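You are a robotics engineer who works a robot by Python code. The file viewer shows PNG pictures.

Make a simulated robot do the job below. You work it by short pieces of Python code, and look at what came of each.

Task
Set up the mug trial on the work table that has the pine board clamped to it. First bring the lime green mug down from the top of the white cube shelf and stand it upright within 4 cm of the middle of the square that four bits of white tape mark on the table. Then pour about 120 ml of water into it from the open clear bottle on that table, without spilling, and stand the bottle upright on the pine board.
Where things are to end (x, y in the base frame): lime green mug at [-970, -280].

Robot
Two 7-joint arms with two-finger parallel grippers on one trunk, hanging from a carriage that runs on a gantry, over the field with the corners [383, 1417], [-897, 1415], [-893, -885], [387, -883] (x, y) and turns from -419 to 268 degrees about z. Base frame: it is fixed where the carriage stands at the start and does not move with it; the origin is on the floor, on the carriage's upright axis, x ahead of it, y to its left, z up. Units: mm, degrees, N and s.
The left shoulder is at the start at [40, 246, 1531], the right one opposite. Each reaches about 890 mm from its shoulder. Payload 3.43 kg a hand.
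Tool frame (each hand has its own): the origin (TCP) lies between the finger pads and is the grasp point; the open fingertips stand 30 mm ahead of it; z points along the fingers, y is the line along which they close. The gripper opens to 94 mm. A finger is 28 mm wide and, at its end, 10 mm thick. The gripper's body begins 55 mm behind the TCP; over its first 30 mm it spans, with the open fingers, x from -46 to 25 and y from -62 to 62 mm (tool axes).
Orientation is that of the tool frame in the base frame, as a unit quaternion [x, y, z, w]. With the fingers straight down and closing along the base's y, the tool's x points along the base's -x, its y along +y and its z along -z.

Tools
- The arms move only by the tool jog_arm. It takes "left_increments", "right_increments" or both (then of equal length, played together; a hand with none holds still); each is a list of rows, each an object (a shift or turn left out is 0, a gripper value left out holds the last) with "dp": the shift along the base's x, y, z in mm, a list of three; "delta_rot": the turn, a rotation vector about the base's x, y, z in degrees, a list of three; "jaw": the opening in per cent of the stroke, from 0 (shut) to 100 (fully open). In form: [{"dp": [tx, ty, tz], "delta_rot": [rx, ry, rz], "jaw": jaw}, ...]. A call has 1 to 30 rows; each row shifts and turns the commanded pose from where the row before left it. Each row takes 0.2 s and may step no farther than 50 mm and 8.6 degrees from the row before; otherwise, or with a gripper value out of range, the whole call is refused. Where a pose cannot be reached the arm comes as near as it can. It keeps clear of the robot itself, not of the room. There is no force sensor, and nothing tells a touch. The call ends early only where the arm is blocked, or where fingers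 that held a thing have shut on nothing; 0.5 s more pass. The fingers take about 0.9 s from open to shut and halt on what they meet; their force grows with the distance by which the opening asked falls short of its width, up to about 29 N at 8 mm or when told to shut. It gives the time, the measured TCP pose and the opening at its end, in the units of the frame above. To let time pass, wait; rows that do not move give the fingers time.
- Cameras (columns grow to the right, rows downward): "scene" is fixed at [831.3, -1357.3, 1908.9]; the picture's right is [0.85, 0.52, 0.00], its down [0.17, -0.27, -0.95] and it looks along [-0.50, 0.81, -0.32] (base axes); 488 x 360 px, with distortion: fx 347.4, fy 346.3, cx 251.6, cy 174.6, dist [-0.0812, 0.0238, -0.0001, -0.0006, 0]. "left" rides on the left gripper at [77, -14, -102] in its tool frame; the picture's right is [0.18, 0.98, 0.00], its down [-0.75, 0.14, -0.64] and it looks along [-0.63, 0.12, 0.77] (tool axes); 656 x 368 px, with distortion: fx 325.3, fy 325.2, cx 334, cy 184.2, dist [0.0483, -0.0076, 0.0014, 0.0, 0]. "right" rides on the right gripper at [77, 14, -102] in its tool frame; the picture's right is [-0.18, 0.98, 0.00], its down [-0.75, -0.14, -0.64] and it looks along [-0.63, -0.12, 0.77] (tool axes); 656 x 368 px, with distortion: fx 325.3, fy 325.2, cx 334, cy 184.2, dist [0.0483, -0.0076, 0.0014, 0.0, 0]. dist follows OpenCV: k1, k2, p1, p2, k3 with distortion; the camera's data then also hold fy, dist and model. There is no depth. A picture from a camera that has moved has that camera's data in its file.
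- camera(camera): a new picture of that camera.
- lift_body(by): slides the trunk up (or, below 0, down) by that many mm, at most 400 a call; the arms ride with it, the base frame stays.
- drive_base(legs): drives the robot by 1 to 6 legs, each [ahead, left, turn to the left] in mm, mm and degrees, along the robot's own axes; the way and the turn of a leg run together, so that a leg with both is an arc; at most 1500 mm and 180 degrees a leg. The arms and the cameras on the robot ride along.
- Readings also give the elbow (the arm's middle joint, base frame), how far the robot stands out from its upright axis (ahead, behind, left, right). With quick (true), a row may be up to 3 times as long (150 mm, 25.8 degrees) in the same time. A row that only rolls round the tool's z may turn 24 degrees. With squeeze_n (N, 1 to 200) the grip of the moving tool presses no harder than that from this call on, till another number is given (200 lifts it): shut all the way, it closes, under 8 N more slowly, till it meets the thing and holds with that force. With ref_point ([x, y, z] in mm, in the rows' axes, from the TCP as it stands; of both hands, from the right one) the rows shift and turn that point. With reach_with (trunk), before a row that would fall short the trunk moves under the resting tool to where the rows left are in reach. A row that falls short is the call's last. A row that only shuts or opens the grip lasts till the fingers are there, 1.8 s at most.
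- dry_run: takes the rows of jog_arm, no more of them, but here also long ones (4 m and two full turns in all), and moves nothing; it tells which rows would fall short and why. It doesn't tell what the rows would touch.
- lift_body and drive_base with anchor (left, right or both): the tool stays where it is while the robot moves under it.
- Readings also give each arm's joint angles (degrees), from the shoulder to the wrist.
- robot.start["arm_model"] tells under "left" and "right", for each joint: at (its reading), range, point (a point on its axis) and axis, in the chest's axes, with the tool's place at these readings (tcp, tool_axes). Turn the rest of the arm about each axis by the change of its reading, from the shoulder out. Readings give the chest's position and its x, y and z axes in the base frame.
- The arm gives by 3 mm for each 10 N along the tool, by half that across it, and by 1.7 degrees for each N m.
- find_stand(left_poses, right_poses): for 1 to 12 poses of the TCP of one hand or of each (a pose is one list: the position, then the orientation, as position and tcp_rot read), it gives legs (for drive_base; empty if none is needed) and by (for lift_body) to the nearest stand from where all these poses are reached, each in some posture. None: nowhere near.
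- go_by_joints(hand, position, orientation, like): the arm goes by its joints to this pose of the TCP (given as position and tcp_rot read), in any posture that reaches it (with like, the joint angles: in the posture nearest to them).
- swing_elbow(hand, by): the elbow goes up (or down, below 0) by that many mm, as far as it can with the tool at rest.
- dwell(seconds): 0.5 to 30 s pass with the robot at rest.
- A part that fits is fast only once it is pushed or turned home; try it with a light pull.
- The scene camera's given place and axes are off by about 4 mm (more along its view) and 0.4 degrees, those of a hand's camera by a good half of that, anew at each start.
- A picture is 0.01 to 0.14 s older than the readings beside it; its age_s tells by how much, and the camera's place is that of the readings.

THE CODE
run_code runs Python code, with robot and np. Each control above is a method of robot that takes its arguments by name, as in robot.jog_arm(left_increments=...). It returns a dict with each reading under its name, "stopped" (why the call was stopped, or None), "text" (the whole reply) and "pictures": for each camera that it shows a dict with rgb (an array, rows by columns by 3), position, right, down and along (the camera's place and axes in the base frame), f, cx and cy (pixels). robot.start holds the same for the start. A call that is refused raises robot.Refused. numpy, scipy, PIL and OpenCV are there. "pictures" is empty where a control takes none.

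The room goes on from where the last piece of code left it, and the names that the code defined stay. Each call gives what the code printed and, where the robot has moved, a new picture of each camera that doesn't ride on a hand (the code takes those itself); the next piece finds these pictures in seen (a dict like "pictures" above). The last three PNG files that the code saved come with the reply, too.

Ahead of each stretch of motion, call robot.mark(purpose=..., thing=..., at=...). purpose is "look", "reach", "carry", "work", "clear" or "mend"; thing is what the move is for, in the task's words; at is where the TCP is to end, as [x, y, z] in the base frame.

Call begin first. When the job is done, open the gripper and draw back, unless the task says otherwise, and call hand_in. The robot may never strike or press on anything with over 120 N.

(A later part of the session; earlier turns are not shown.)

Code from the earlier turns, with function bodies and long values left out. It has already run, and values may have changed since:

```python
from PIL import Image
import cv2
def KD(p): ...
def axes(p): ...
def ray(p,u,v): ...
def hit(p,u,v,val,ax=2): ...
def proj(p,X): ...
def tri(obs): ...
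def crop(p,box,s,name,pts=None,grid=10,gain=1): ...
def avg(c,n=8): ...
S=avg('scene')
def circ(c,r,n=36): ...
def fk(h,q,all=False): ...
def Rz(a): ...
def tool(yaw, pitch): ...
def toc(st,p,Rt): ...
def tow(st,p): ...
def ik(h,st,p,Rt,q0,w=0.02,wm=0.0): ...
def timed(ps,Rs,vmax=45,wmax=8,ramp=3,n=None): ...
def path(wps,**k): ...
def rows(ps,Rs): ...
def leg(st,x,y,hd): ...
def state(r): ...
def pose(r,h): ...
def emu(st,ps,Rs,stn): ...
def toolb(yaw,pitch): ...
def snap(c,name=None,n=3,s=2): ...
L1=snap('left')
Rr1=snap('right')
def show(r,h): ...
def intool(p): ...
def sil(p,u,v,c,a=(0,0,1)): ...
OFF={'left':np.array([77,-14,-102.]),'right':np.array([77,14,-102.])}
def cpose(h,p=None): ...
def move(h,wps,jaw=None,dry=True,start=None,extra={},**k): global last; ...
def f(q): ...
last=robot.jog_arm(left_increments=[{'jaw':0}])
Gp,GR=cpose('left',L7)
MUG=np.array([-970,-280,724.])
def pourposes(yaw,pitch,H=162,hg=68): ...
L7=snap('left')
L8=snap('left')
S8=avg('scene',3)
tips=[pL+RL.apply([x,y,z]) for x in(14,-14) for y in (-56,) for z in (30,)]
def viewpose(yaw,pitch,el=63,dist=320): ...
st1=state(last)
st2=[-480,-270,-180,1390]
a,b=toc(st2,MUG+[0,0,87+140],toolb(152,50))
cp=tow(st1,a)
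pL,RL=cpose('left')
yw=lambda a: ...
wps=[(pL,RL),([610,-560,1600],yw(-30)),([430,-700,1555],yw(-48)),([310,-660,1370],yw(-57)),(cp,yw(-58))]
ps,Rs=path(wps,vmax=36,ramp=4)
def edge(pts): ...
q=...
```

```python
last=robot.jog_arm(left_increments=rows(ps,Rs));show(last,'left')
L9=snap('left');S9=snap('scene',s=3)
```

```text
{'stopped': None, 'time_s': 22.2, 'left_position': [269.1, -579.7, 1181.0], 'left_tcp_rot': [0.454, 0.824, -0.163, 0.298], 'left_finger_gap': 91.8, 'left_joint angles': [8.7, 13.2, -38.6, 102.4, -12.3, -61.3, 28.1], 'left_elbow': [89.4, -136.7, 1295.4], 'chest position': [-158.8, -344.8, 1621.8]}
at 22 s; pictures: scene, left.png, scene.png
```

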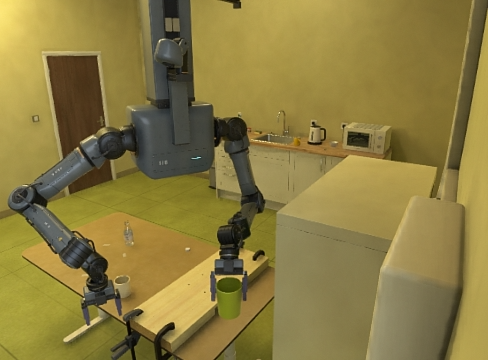

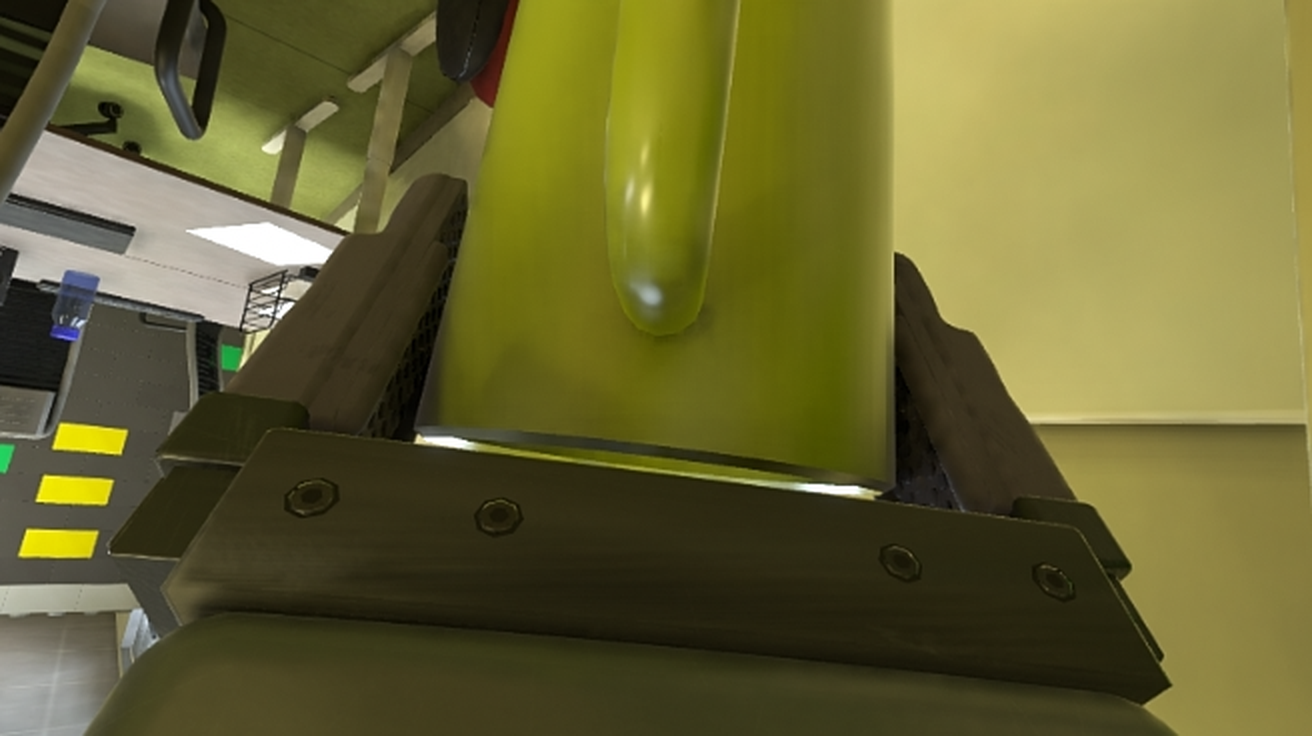

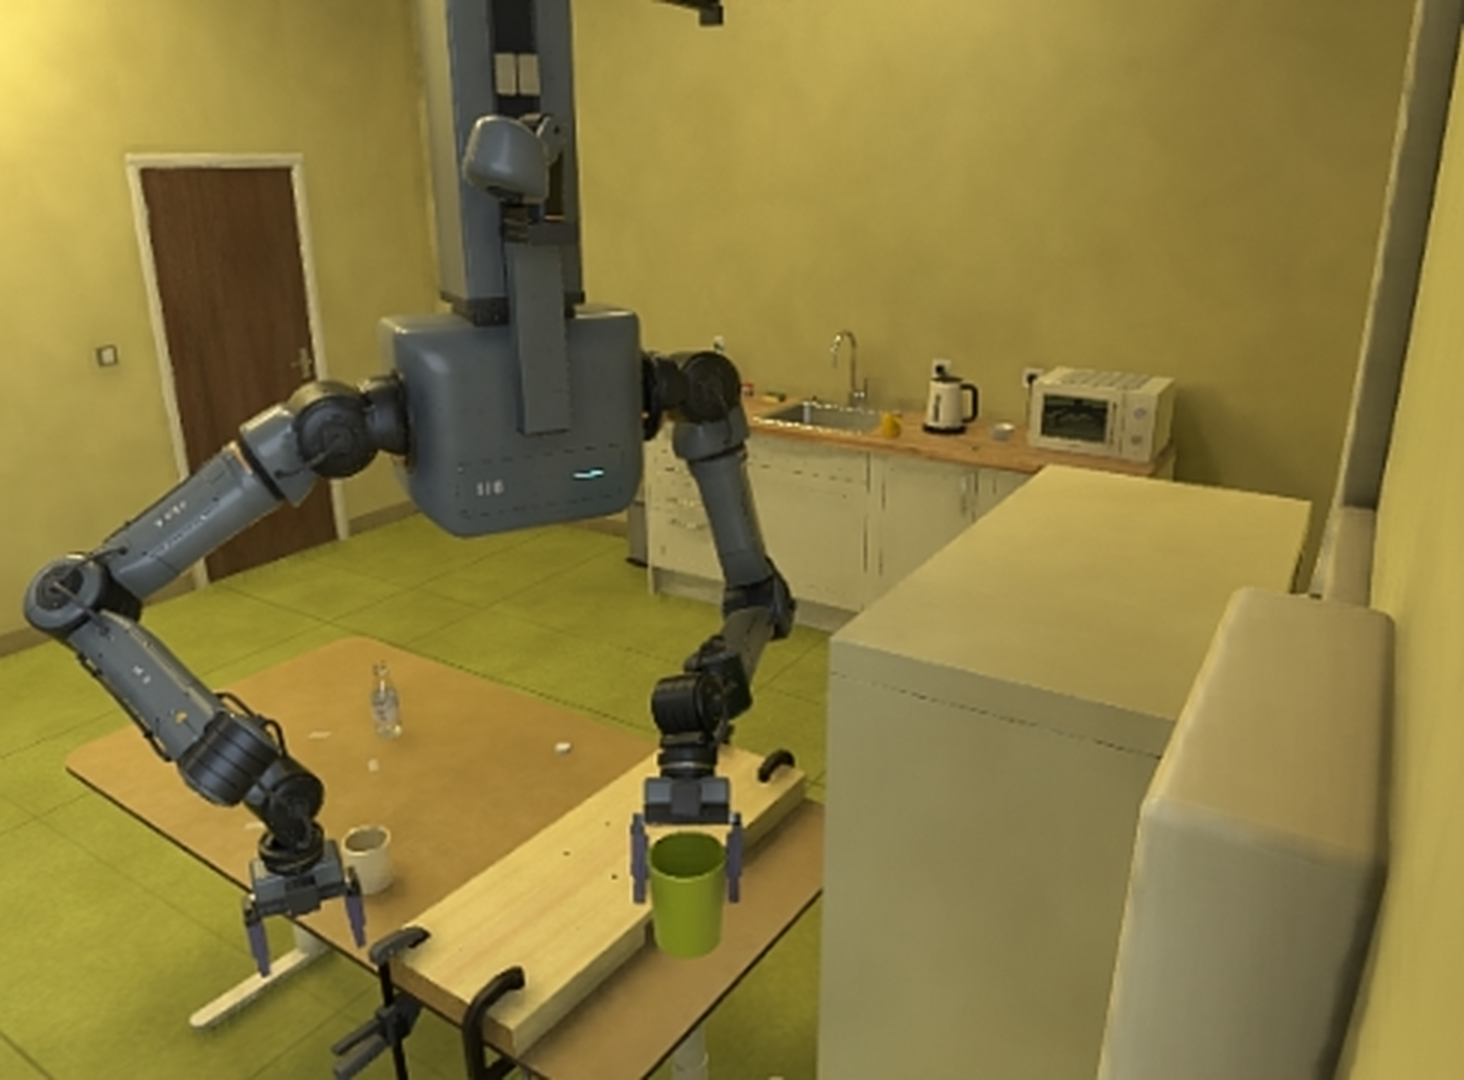

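```python
pL,RL=cpose('left',L9);tips=[pL+RL.apply([x,y,30]) for x in(14,-14) for y in (-46,46)]
crop(S9,(200,255,260,325),14,'c.png',gain=1.3,grid=5,pts=np.r_[proj(S9,tips),proj(S9,circ(pL+[0,0,26],43.5)),proj(S9,circ(pL+[0,0,-86],37.5))])
st1=state(last);mid=[(st1[0]+st2[0])/2,(st1[1]+st2[1])/2+15,-105]
legs=[leg(st1,*mid),leg(mid,*st2[:3])];print(legs)
last=robot.drive_base(legs=legs);print(last['text'])
L10=snap('left');R10=snap('right');S10=avg('scene',3)
```

```text
[[-118.30655790898429, -138.1209883687397, -75.0], [122.42959355550452, -124.43493166380381, -75.0]]
time_s: 29.1
left_position: [-972.7, -296.4, 1180.7]
left_tcp_rot: [0.915, -0.217, -0.332, -0.078]
left_finger_gap: 91.7
left_joint angles: [8.5, 13.2, -38.1, 102.4, -12.8, -60.7, 28.1]
left_elbow: [-587.9, -583.7, 1297.5]
right_position: [-767.9, 90.5, 1089.6]
right_tcp_rot: [1.0, 0.014, 0.0, 0.0]
right_finger_gap: 94.3
right_joint angles: [-2.5, 63.8, -32.2, 109.9, -65.5, -36.2, 108.9]
right_elbow: [-558.1, 265.9, 1458.8]
trunk travel left (down, up): [-775.0, 6.0]
robot x, y, heading: [-484.0, -275.1, -178.3]
stands out: [542.0, 94.0, 377.0, 625.0]
chest position: [-484.1, -275.4, 1621.6]
chest axes: [[-0.9996, -0.0276, -0.0003], [0.0276, -0.9996, 0.0001], [-0.0003, 0.0001, 1.0]]
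at 29 s; pictures: scene, c.png, left.png, right.png
```

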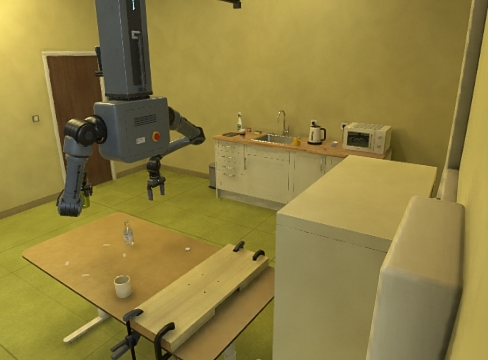

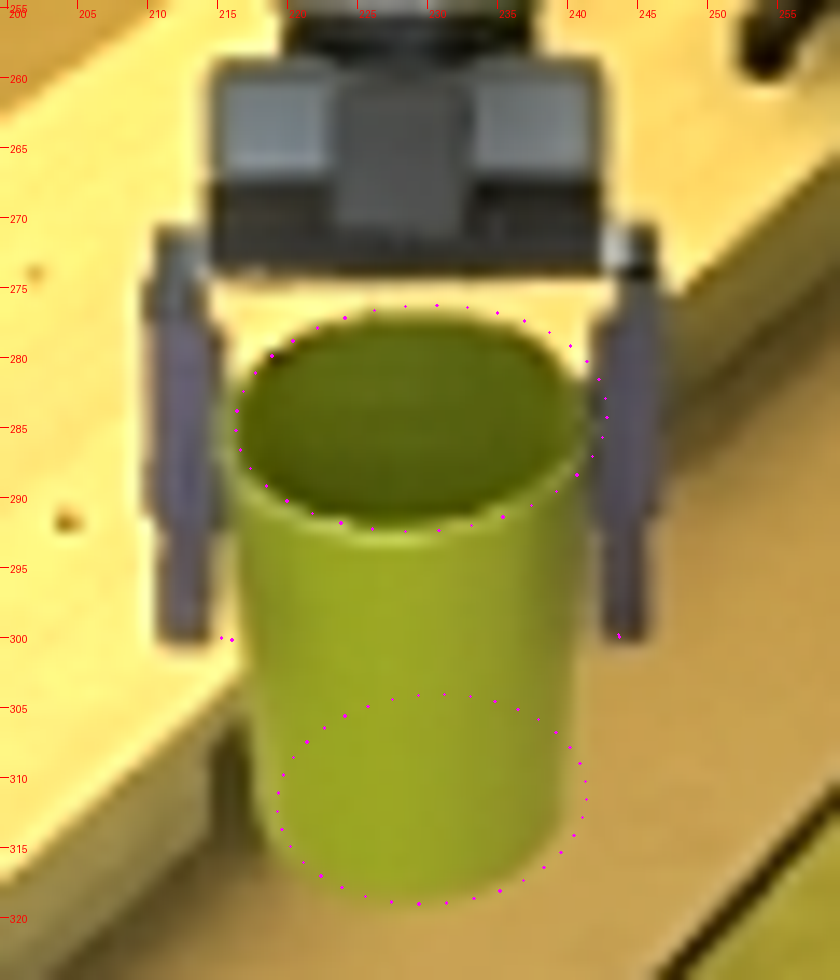

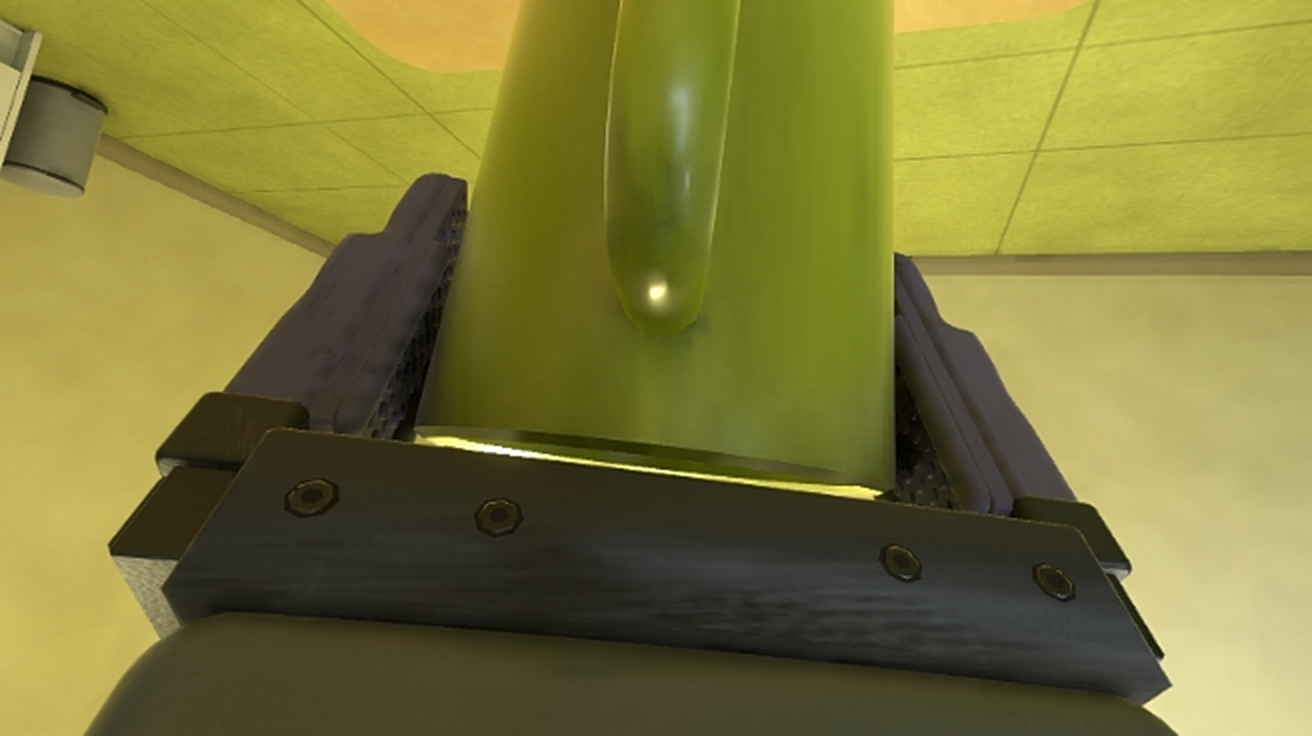

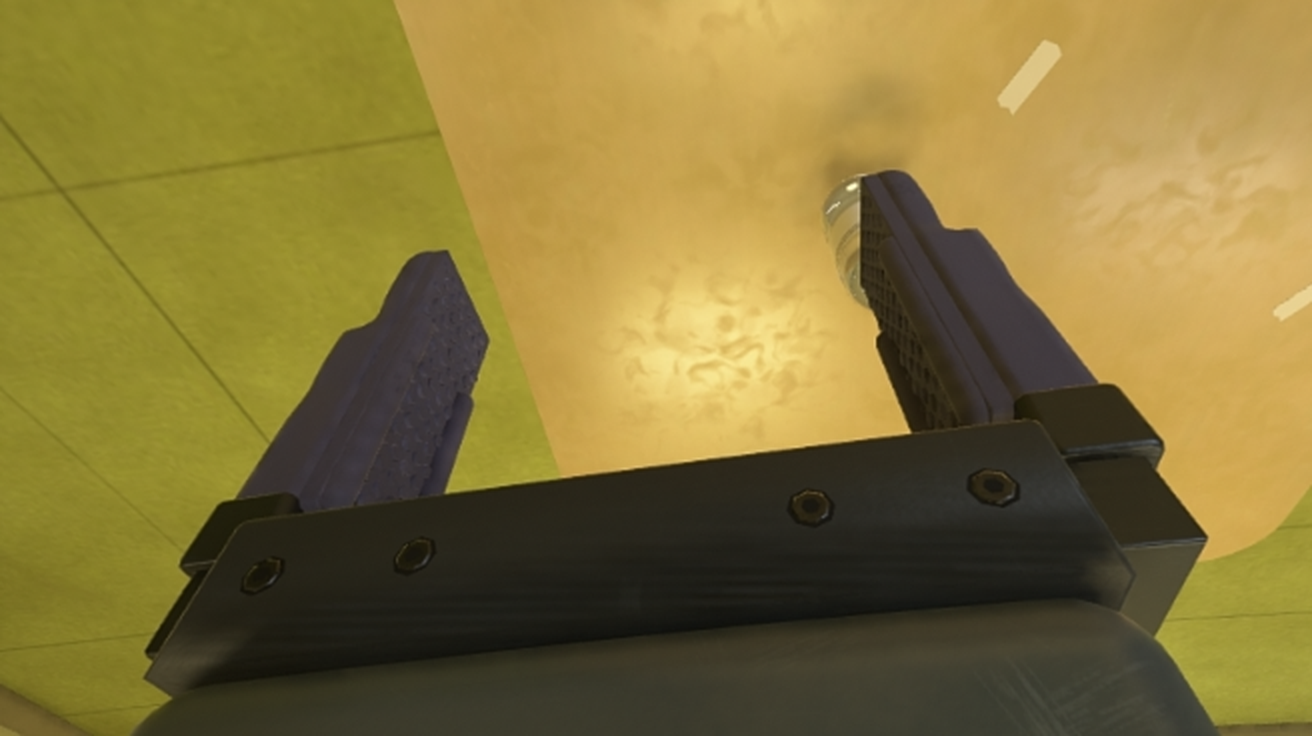

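```python
print(tri([(R10,514.7,38),(S,124,254.5)]),hit(R10,650,150,724))
last=robot.lift_body(by=-230);print(last['text'])
L11=snap('left');R11=snap('right');S11=snap('scene',s=3)
```

```text
(array([-868.6, -146. ,  717.4]), [3.8, 3.8]) [-1087.3  -393.2   724. ]
time_s: 32.5
left_position: [-972.9, -295.7, 952.3]
left_tcp_rot: [0.914, -0.218, -0.333, -0.08]
left_finger_gap: 91.7
left_joint angles: [8.5, 13.2, -38.1, 102.4, -12.8, -60.7, 28.1]
left_elbow: [-589.2, -583.2, 1066.8]
right_position: [-767.1, 91.6, 860.0]
right_tcp_rot: [1.0, 0.014, 0.0, 0.0]
right_finger_gap: 94.3
right_joint angles: [-2.5, 63.7, -32.3, 109.8, -65.5, -36.2, 108.9]
right_elbow: [-557.2, 267.7, 1224.9]
trunk travel left (down, up): [-545.0, 236.0]
robot x, y, heading: [-484.1, -275.0, -178.3]
stands out: [542.0, 94.0, 377.0, 625.0]
chest position: [-483.4, -273.6, 1392.4]
chest axes: [[-0.9996, -0.0273, -0.0002], [0.0273, -0.9996, 0.0], [-0.0002, 0.0, 1.0]]
at 32 s; pictures: scene, left.png, right.png, scene.png
```

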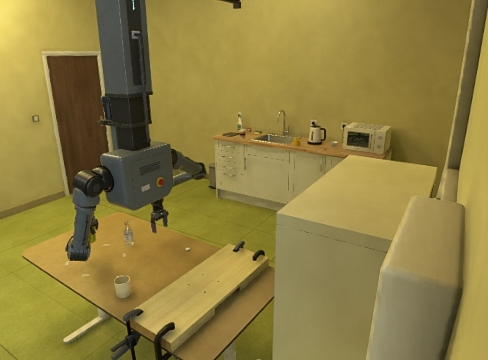

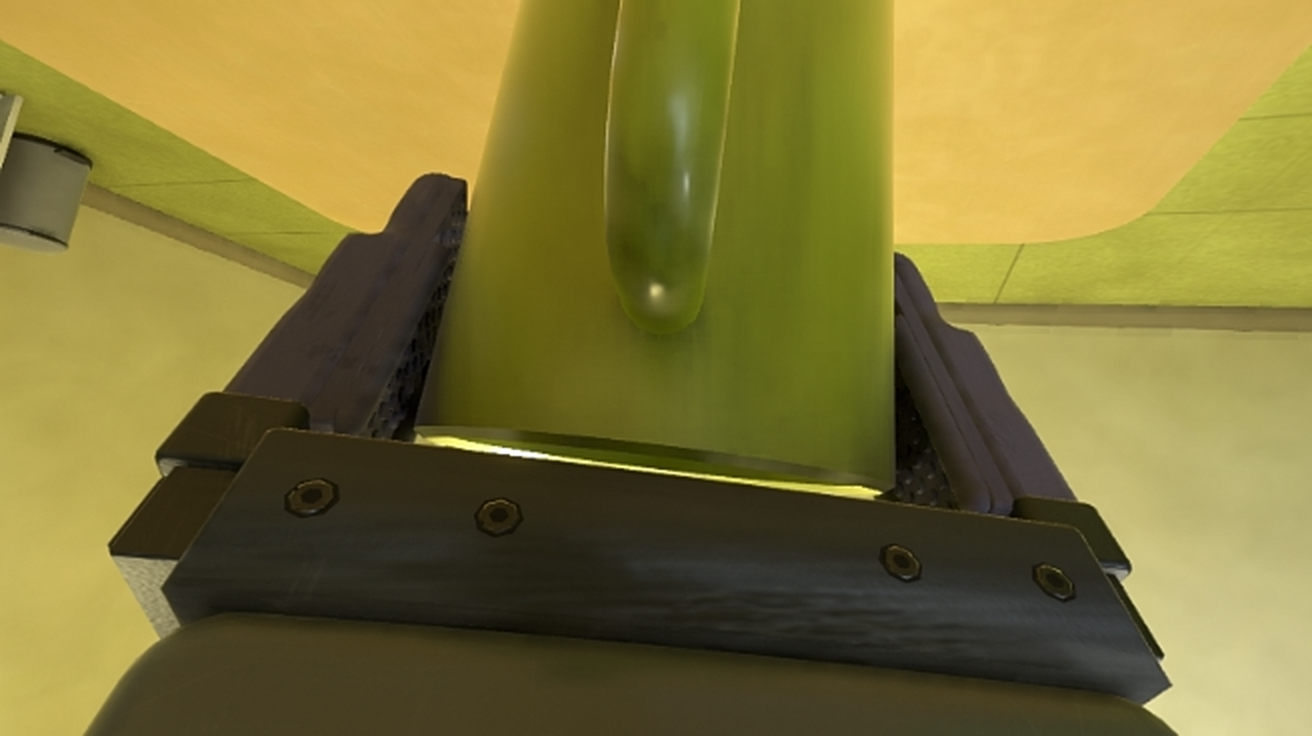

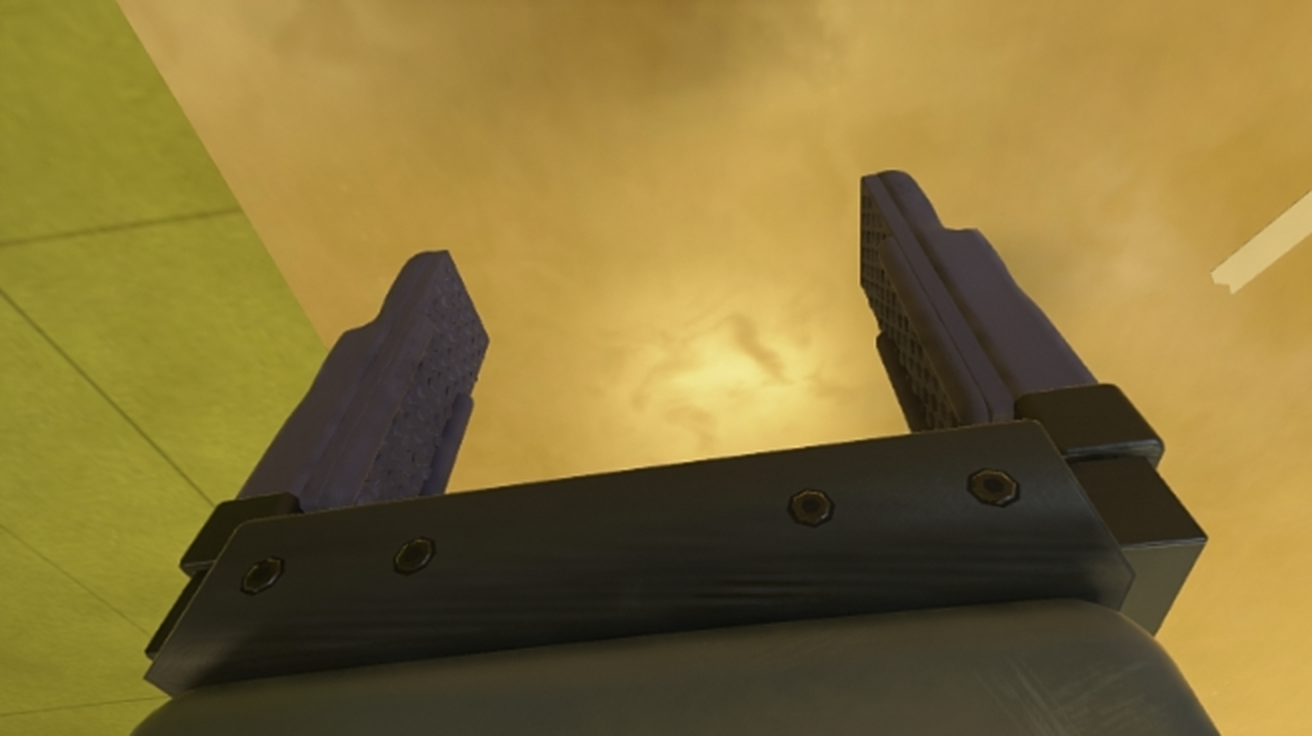

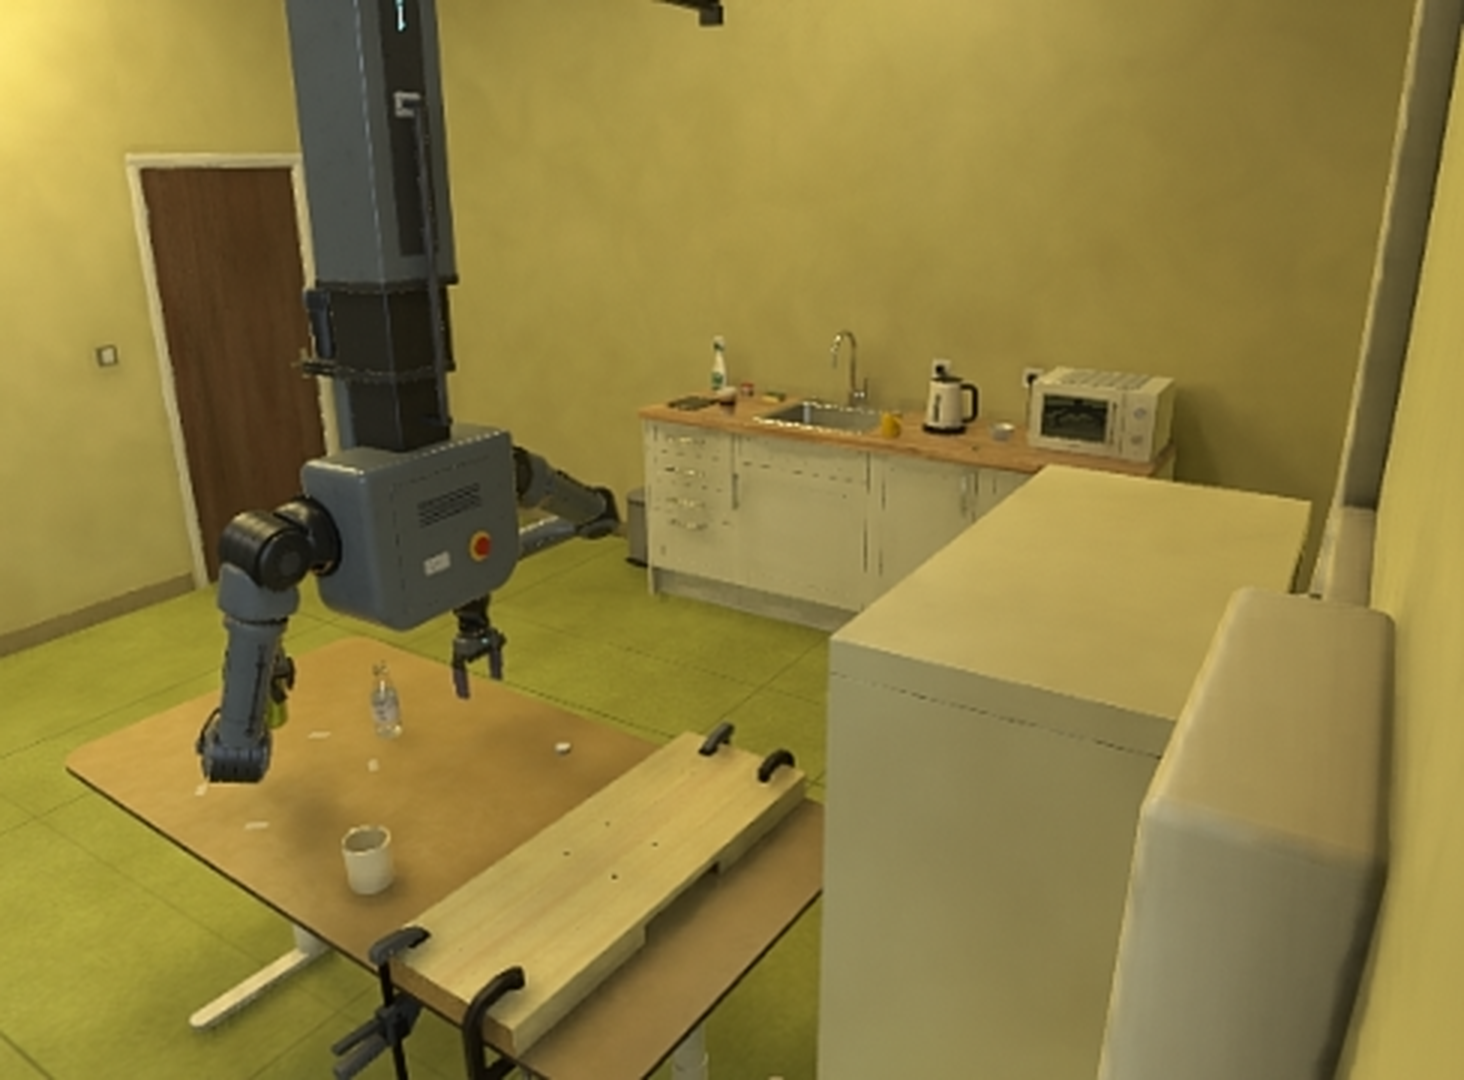

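```python
print(tri([(R10,498.3,50),(R11,605,137)]),tri([(R10,506,57),(R11,616,146.5)]))
for z in (715,720,725,730):
    e1=np.array([hit(R10,197,0,z),hit(R10,280,236,z)]);e2=np.array([hit(R11,58,0,z),hit(R11,162,174,z)])
    print(z,e1[:,:2].ravel(),e2[:,:2].ravel(),'far',hit(L10,460,15,z)[:2],hit(L11,460,121.5,z)[:2])
    print('   tape mid',(hit(R10,514.7,38,z)+hit(R10,652,149,z))/2,np.mean([hit(S,u,v,z) for u,v in[(106,244.3),(124,254.5),(85,274.5),(66.5,262.5)]],0))
print(cpose('left',L11)[0],pose(last,'left')[1].apply([0,0,1000]),GR.apply([0,0,1000]))
crop(R10,(490,10,540,65),12,'a.png');crop(R11,(596,90,656,155),12,'b.png')
```

```text
(array([-878.1, -125.2,  715.9]), [0.5, 0.5]) (array([-889.7, -137.4,  716.3]), [0.6, 0.6])
715 [ -753.3   266.8 -1214.1   282.9] [-710.8  266.3 -856.6  272.5] far [-1494.4  -337. ] [-1499.4  -349.7]
   tape mid [-979.7 -274.4  715. ] [-990.7 -272.6  715. ]
720 [ -752.6   264.9 -1208.6   280.7] [-710.3  262.6 -853.3  268.6] far [-1488.  -337.] [-1487.3  -349.5]
   tape mid [-976.7 -270.7  720. ] [-983.1 -277.2  720. ]
725 [ -751.9   262.9 -1203.2   278.6] [-709.9  258.8 -849.9  264.7] far [-1481.5  -337. ] [-1475.1  -349.3]
   tape mid [-973.6 -267.   725. ] [-975.4 -281.7  725. ]
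730 [ -751.3   260.9 -1197.7   276.5] [-709.5  255.  -846.5  260.8] far [-1475.1  -337. ] [-1463.   -349.1]
   tape mid [-970.6 -263.3  730. ] [-967.8 -286.3  730. ]
[-972.8 -294.7  952.1] [-573.7  291.4 -765.5] [ 623.1 -164.4 -764.7]
at 32 s; pictures: a.png, b.png
```

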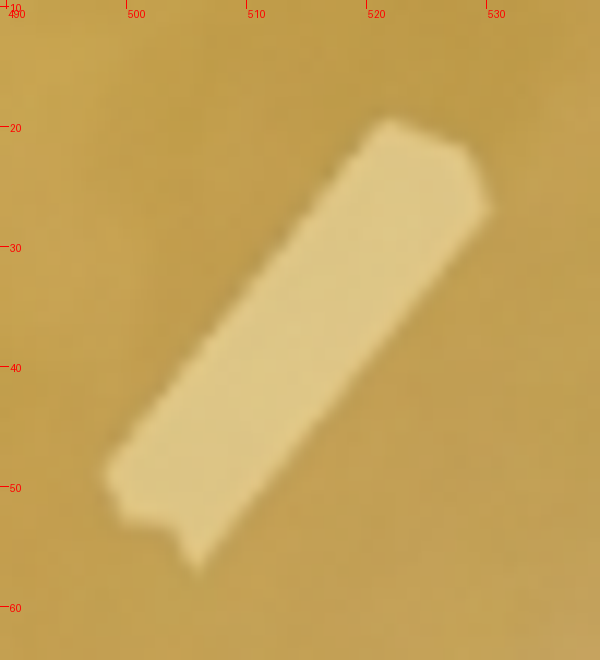

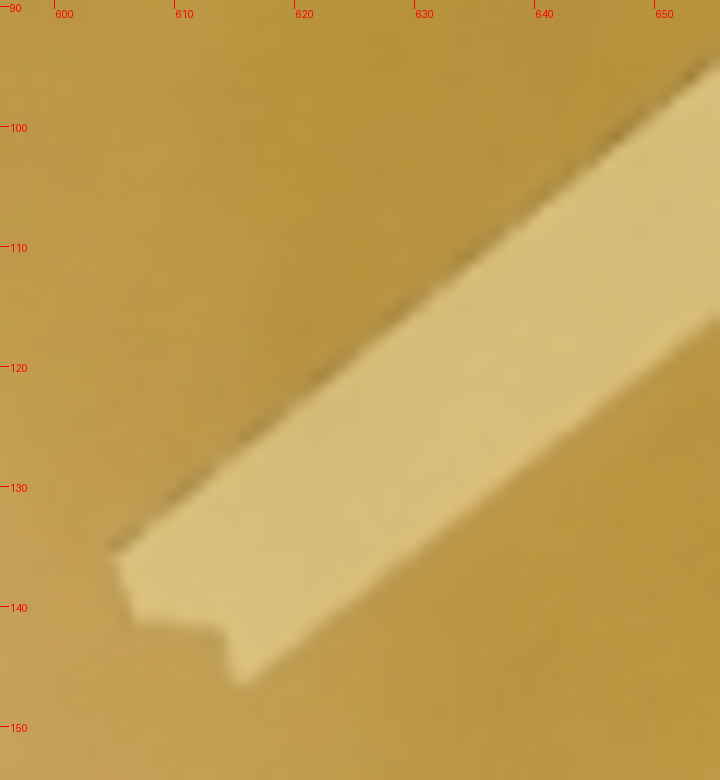

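```python
T=718.;MUG=np.array([-973,-278,T])
def shift(a,b,box):
    x0,y0,x1,y1=box;g=lambda p:cv2.cvtColor(p['rgb'],cv2.COLOR_RGB2GRAY)[y0:y1,x0:x1].astype(np.float32)
    W=np.eye(2,3,dtype=np.float32)
    try: cc,W=cv2.findTransformECC(g(a),g(b),W,cv2.MOTION_TRANSLATION,(3,80,1e-5),None,1)
    except Exception as e: return None
    return np.round(W[:,2].astype(float),2).tolist()
robot.mark(purpose='carry',thing='lime green mug',at=[-973,-278,804])
pL,RL=cpose('left')
move('left',[([-973,-279,860],RL),([-973,-278,810],RL)],vmax=28,ramp=4)
L12=snap('left');print(shift(L11,L12,(205,205,440,240)),shift(L11,L12,(300,135,360,180)))
S12=avg('scene',3);crop(S12,(55,205,145,285),10,'c.png',pts=proj(S12,circ(MUG,37)))
```

```text
{'stopped': None, 'time_s': 34.6, 'left_position': [-974.5, -278.6, 813.1], 'left_tcp_rot': [0.914, -0.217, -0.335, -0.079], 'left_finger_gap': 91.7, 'left_joint angles': [11.3, 9.7, -48.0, 76.5, 0.2, -39.4, 23.6], 'left_elbow': [-600.9, -561.6, 1066.4], 'chest position': [-483.8, -273.6, 1392.5]}
9 rows; cam pose [-974.7 -276.9  810.4]
[1.84, -0.04] [3.96, 3.02]
at 35 s; pictures: scene, left.png, c.png
```

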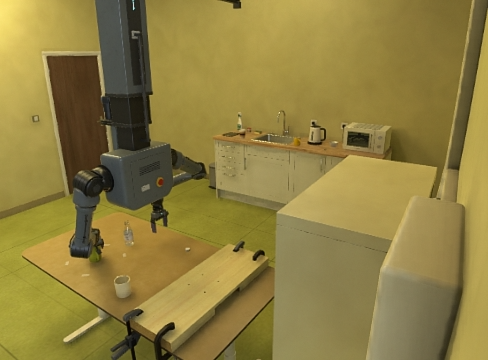

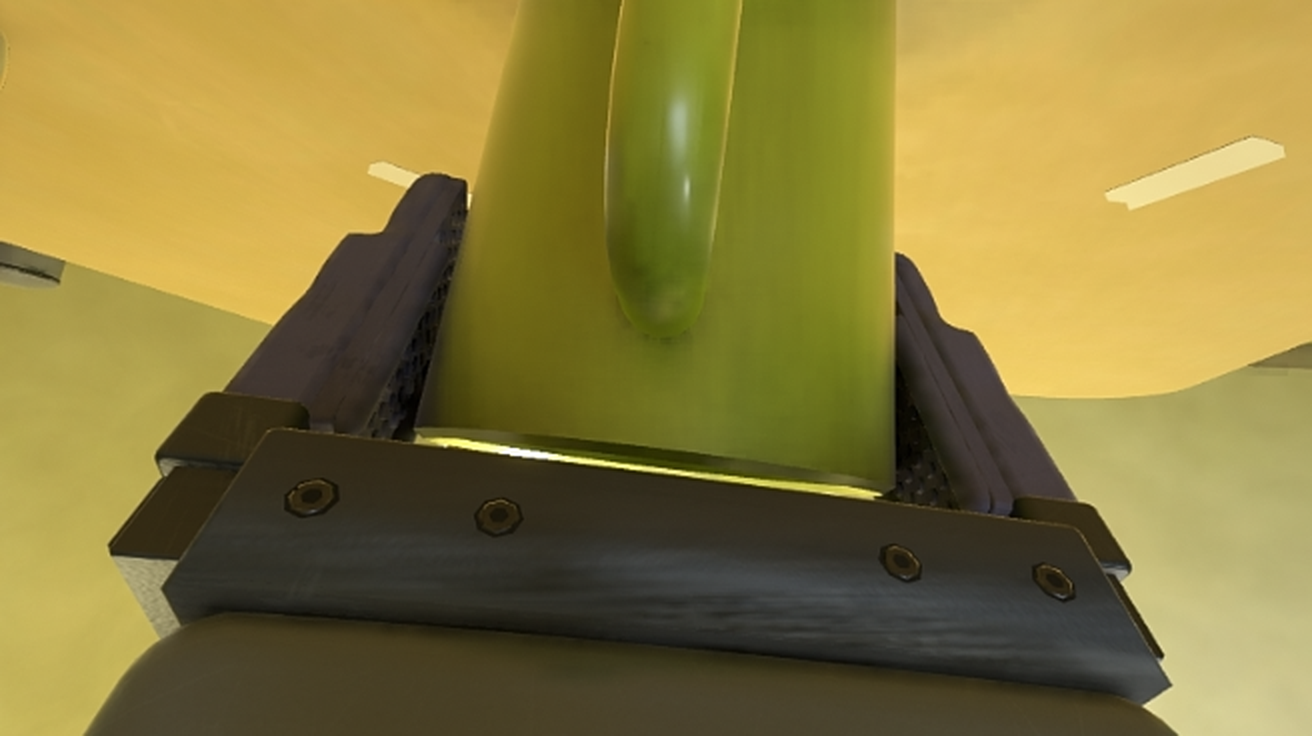

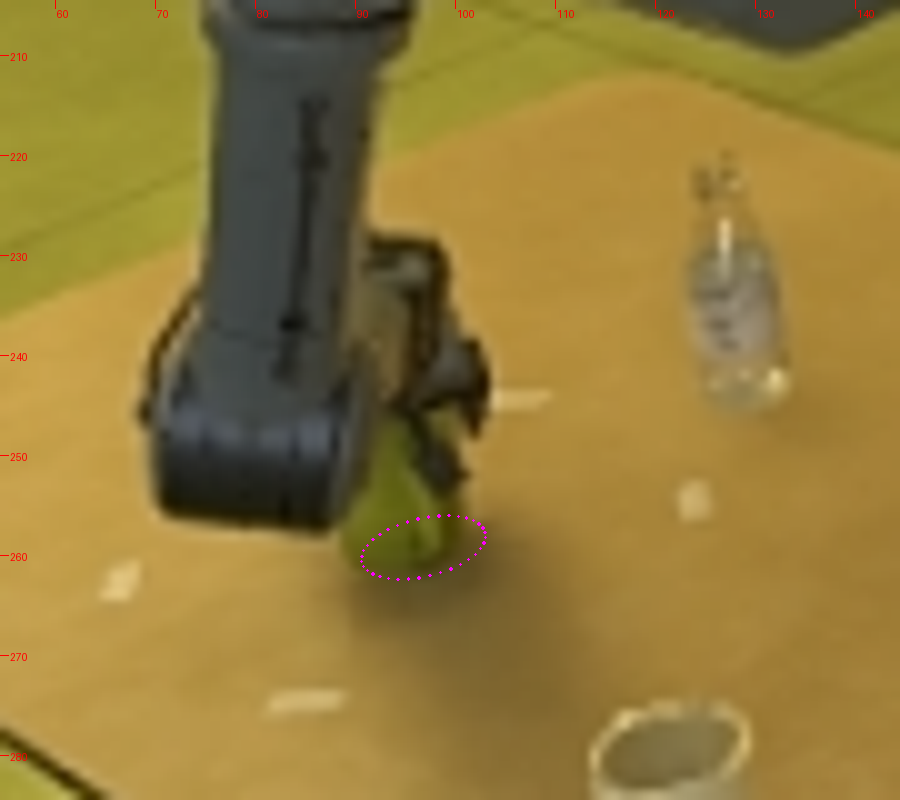

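```python
ims=[Image.fromarray(p['rgb']).crop((195,130,465,255)).resize((1080,500),Image.BICUBIC) for p in (L7,L11,L12)]
o=Image.new('RGB',(1080,1500));[o.paste(im,(0,500*i)) for i,im in enumerate(ims)];o.save('a.png')
def edgepos(p,v,u0,u1):
    a=p['rgb'][v-1:v+2,u0:u1].astype(float).mean(0);g=np.linalg.norm(np.diff(a,axis=0),axis=1);i=np.argmax(g[1:-1])+1
    return round(u0+i+.5+.5*(g[i-1]-g[i+1])/(g[i-1]-2*g[i]+g[i+1]),2)
for n,p in dict(L7=L7,L8=L8,L9=L9,L10=L10,L11=L11,L12=L12).items(): print(n,[float(edgepos(p,v,*u)) for v in (8,60) for u in [(235,270),(435,460)]])
for z in (716,720,724,728): print(z,hit(L11,460,121.5,z)[:2],hit(L11,520,120.5,z)[:2],hit(L12,520,198.5,z)[:2],'t4',hit(L12,598,86,z)[:2],hit(L12,553,98,z)[:2],hit(R10,637,156,z)[:2])
```

```text
L7 [256.52, 448.4, 244.52, 447.5]
L8 [256.56, 447.83, 244.52, 447.42]
L9 [257.37, 445.65, 244.53, 446.28]
L10 [257.95, 446.5, 244.95, 440.58]
L11 [257.92, 446.4, 245.14, 446.15]
L12 [258.59, 447.5, 244.75, 446.76]
716 [-1497.   -349.7] [-1497.1  -450.7] [-1516.7  -438.7] t4 [-1099.3  -406.1] [-1114.2  -385.6] [-1104.1  -385.7]
720 [-1487.3  -349.5] [-1487.4  -449. ] [-1495.2  -434.8] t4 [-1091.4  -403.3] [-1105.8  -383.5] [-1100.7  -381.8]
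724 [-1477.6  -349.4] [-1477.7  -447.3] [-1473.6  -431. ] t4 [-1083.5  -400.5] [-1097.4  -381.4] [-1097.2  -377.9]
728 [-1467.9  -349.2] [-1468.   -445.6] [-1452.1  -427.1] t4 [-1075.6  -397.7] [-1089.   -379.2] [-1093.7  -374. ]
at 35 s; pictures: a.png
```

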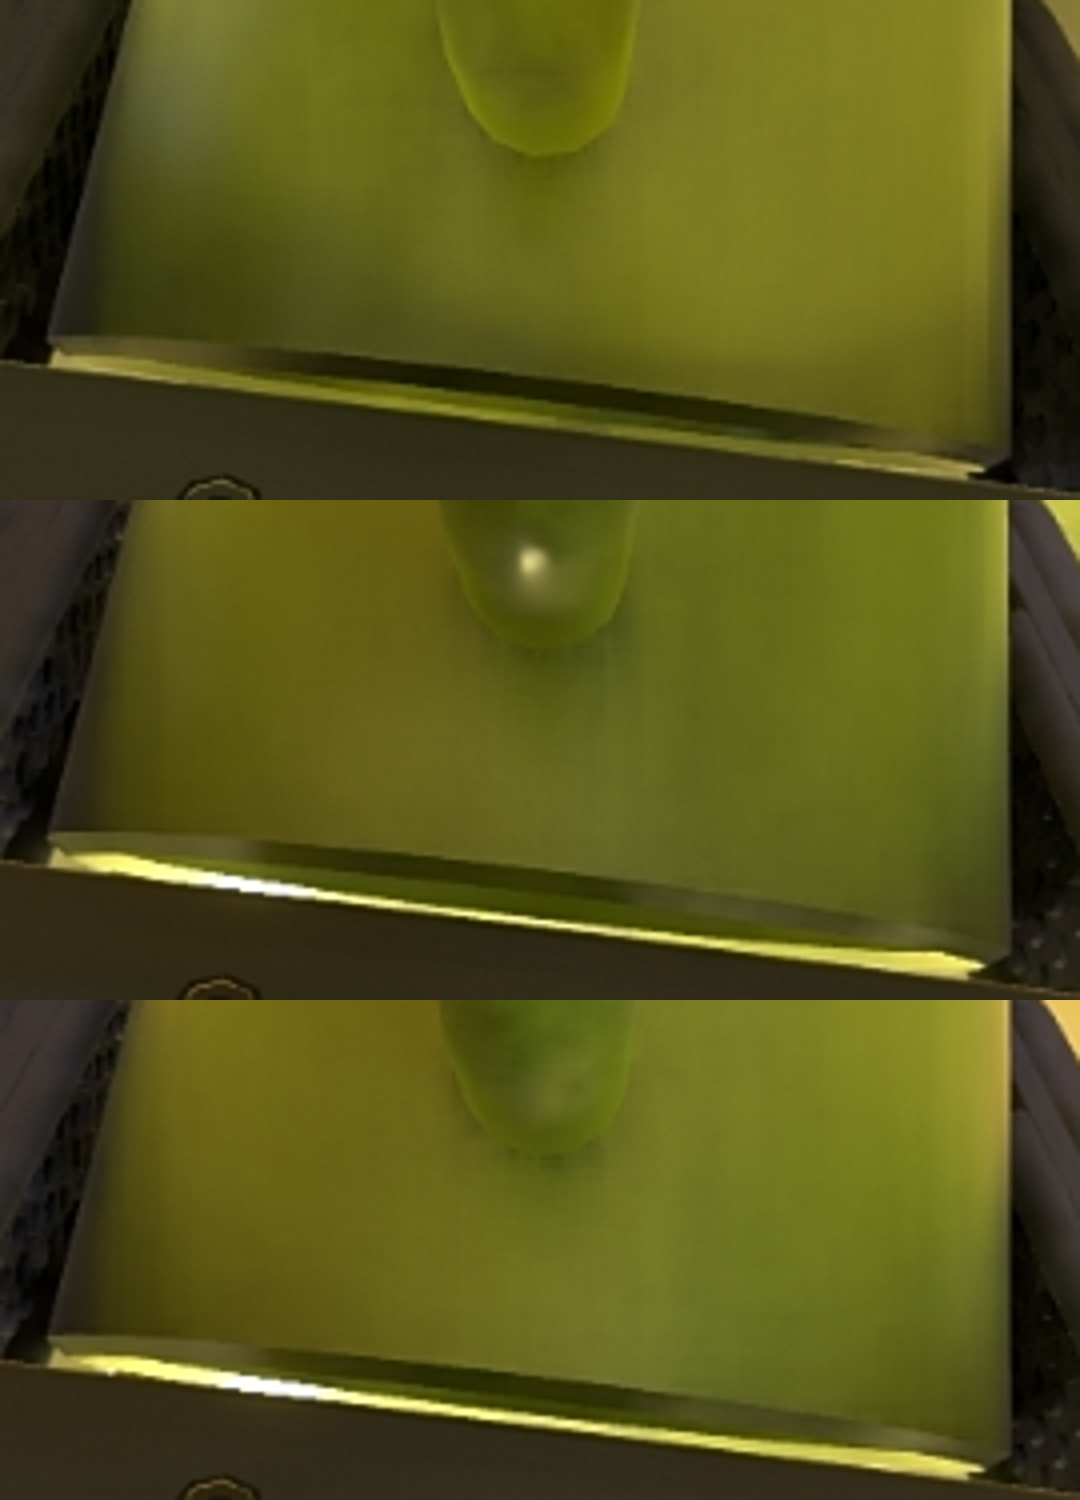

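```python
T=723.;MUG=np.array([-974,-277.5,T])
vp,vR=viewpose(135,82,el=64,dist=315)
robot.mark(purpose='clear',thing='lime green mug',at=vp.tolist())
pL,RL=cpose('left')
wps=[(pL-RL.apply([0,0,35]),RL),(pL-RL.apply([0,0,72]),RL),(pL-RL.apply([0,0,90])+[0,0,35],toolb(149,57)),(vp,vR)]
ps,Rs=path([(pL,RL)]+wps,vmax=28,wmax=7,ramp=5);rw=rows(ps,Rs);d=robot.dry_run(left_increments=rw)['text'];print(d,len(rw))
if 'every row' in d:
    last=robot.jog_arm(left_increments=[{'jaw':100}]);show(last,'left')
    L13=snap('left','a.png',s=1)
    if last['left_finger_gap']>93.5:
        last=robot.jog_arm(left_increments=rw);show(last,'left')
        L14=snap('left',n=6)
```

```text
every row is in reach 13
{'stopped': None, 'time_s': 35.6, 'left_position': [-974.8, -278.9, 809.1], 'left_tcp_rot': [0.914, -0.217, -0.333, -0.079], 'left_finger_gap': 94.1, 'left_joint angles': [11.3, 9.7, -48.0, 76.1, 0.3, -39.0, 23.5], 'left_elbow': [-602.1, -557.9, 1066.4], 'chest position': [-483.7, -273.6, 1392.4]}
{'stopped': None, 'time_s': 40.3, 'left_position': [-949.5, -324.2, 1025.2], 'left_tcp_rot': [0.922, -0.381, -0.065, -0.026], 'left_finger_gap': 94.1, 'left_joint angles': [84.5, 19.5, -101.0, 96.4, -70.8, -10.6, 119.2], 'left_elbow': [-840.0, -616.6, 1353.1], 'chest position': [-483.6, -275.2, 1390.9]}
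at 40 s; pictures: scene, a.png, left.png
```

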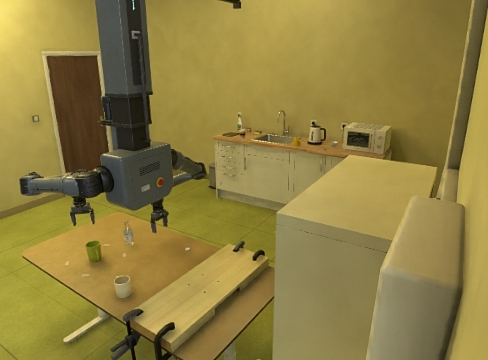

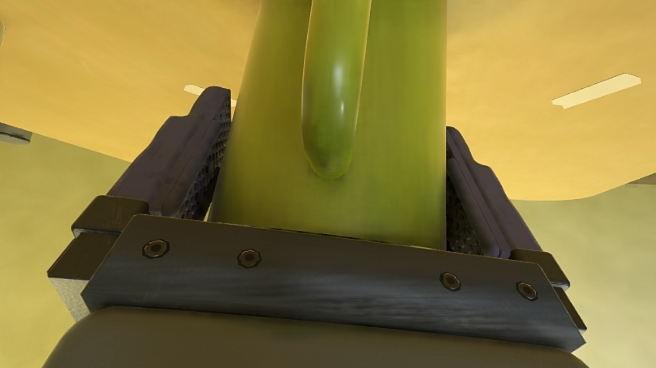

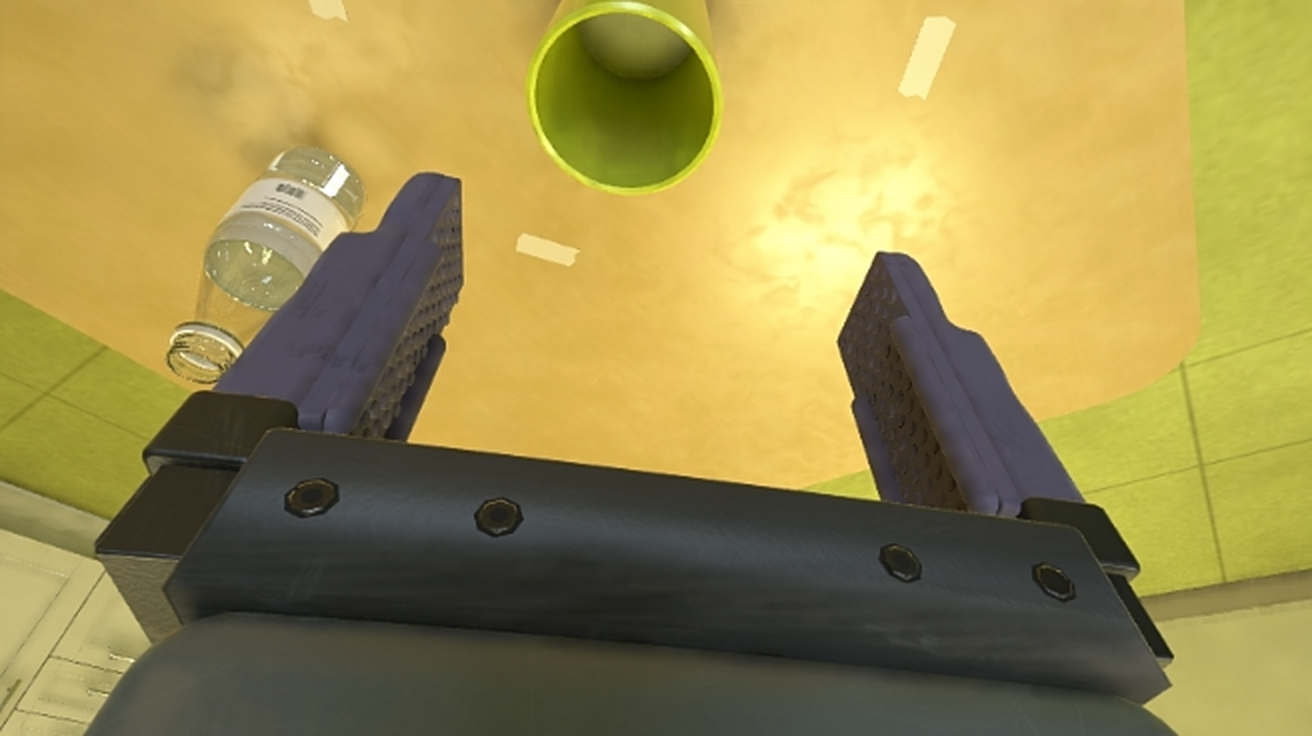

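```python
crop(L14,(255,0,370,105),10,'a.png');crop(L14,(70,60,200,200),9,'b.png');crop(R10,(395,75,455,165),10,'c.png')
print(L14['position'])
print(tri([(R10,498.3,50),(R11,605,137),(L14,156,6)]),tri([(L12,553,98),(L14,449,46),(R10,637,156)]),tri([(L14,173.5,10.5),(R10,506,57),(R11,616,146.5)]))
```

```text
[-873.8 -376.9 1115.6]
(array([-875. , -122.8,  720. ]), [1.7, 0.6, 1.5]) (array([-1098.3,  -380.8,   722.5]), [1.3, 1.0, 1.3]) (array([-887.6, -135.4,  719.4]), [0.5, 1.1, 0.7])
at 40 s; pictures: a.png, b.png, c.png
```

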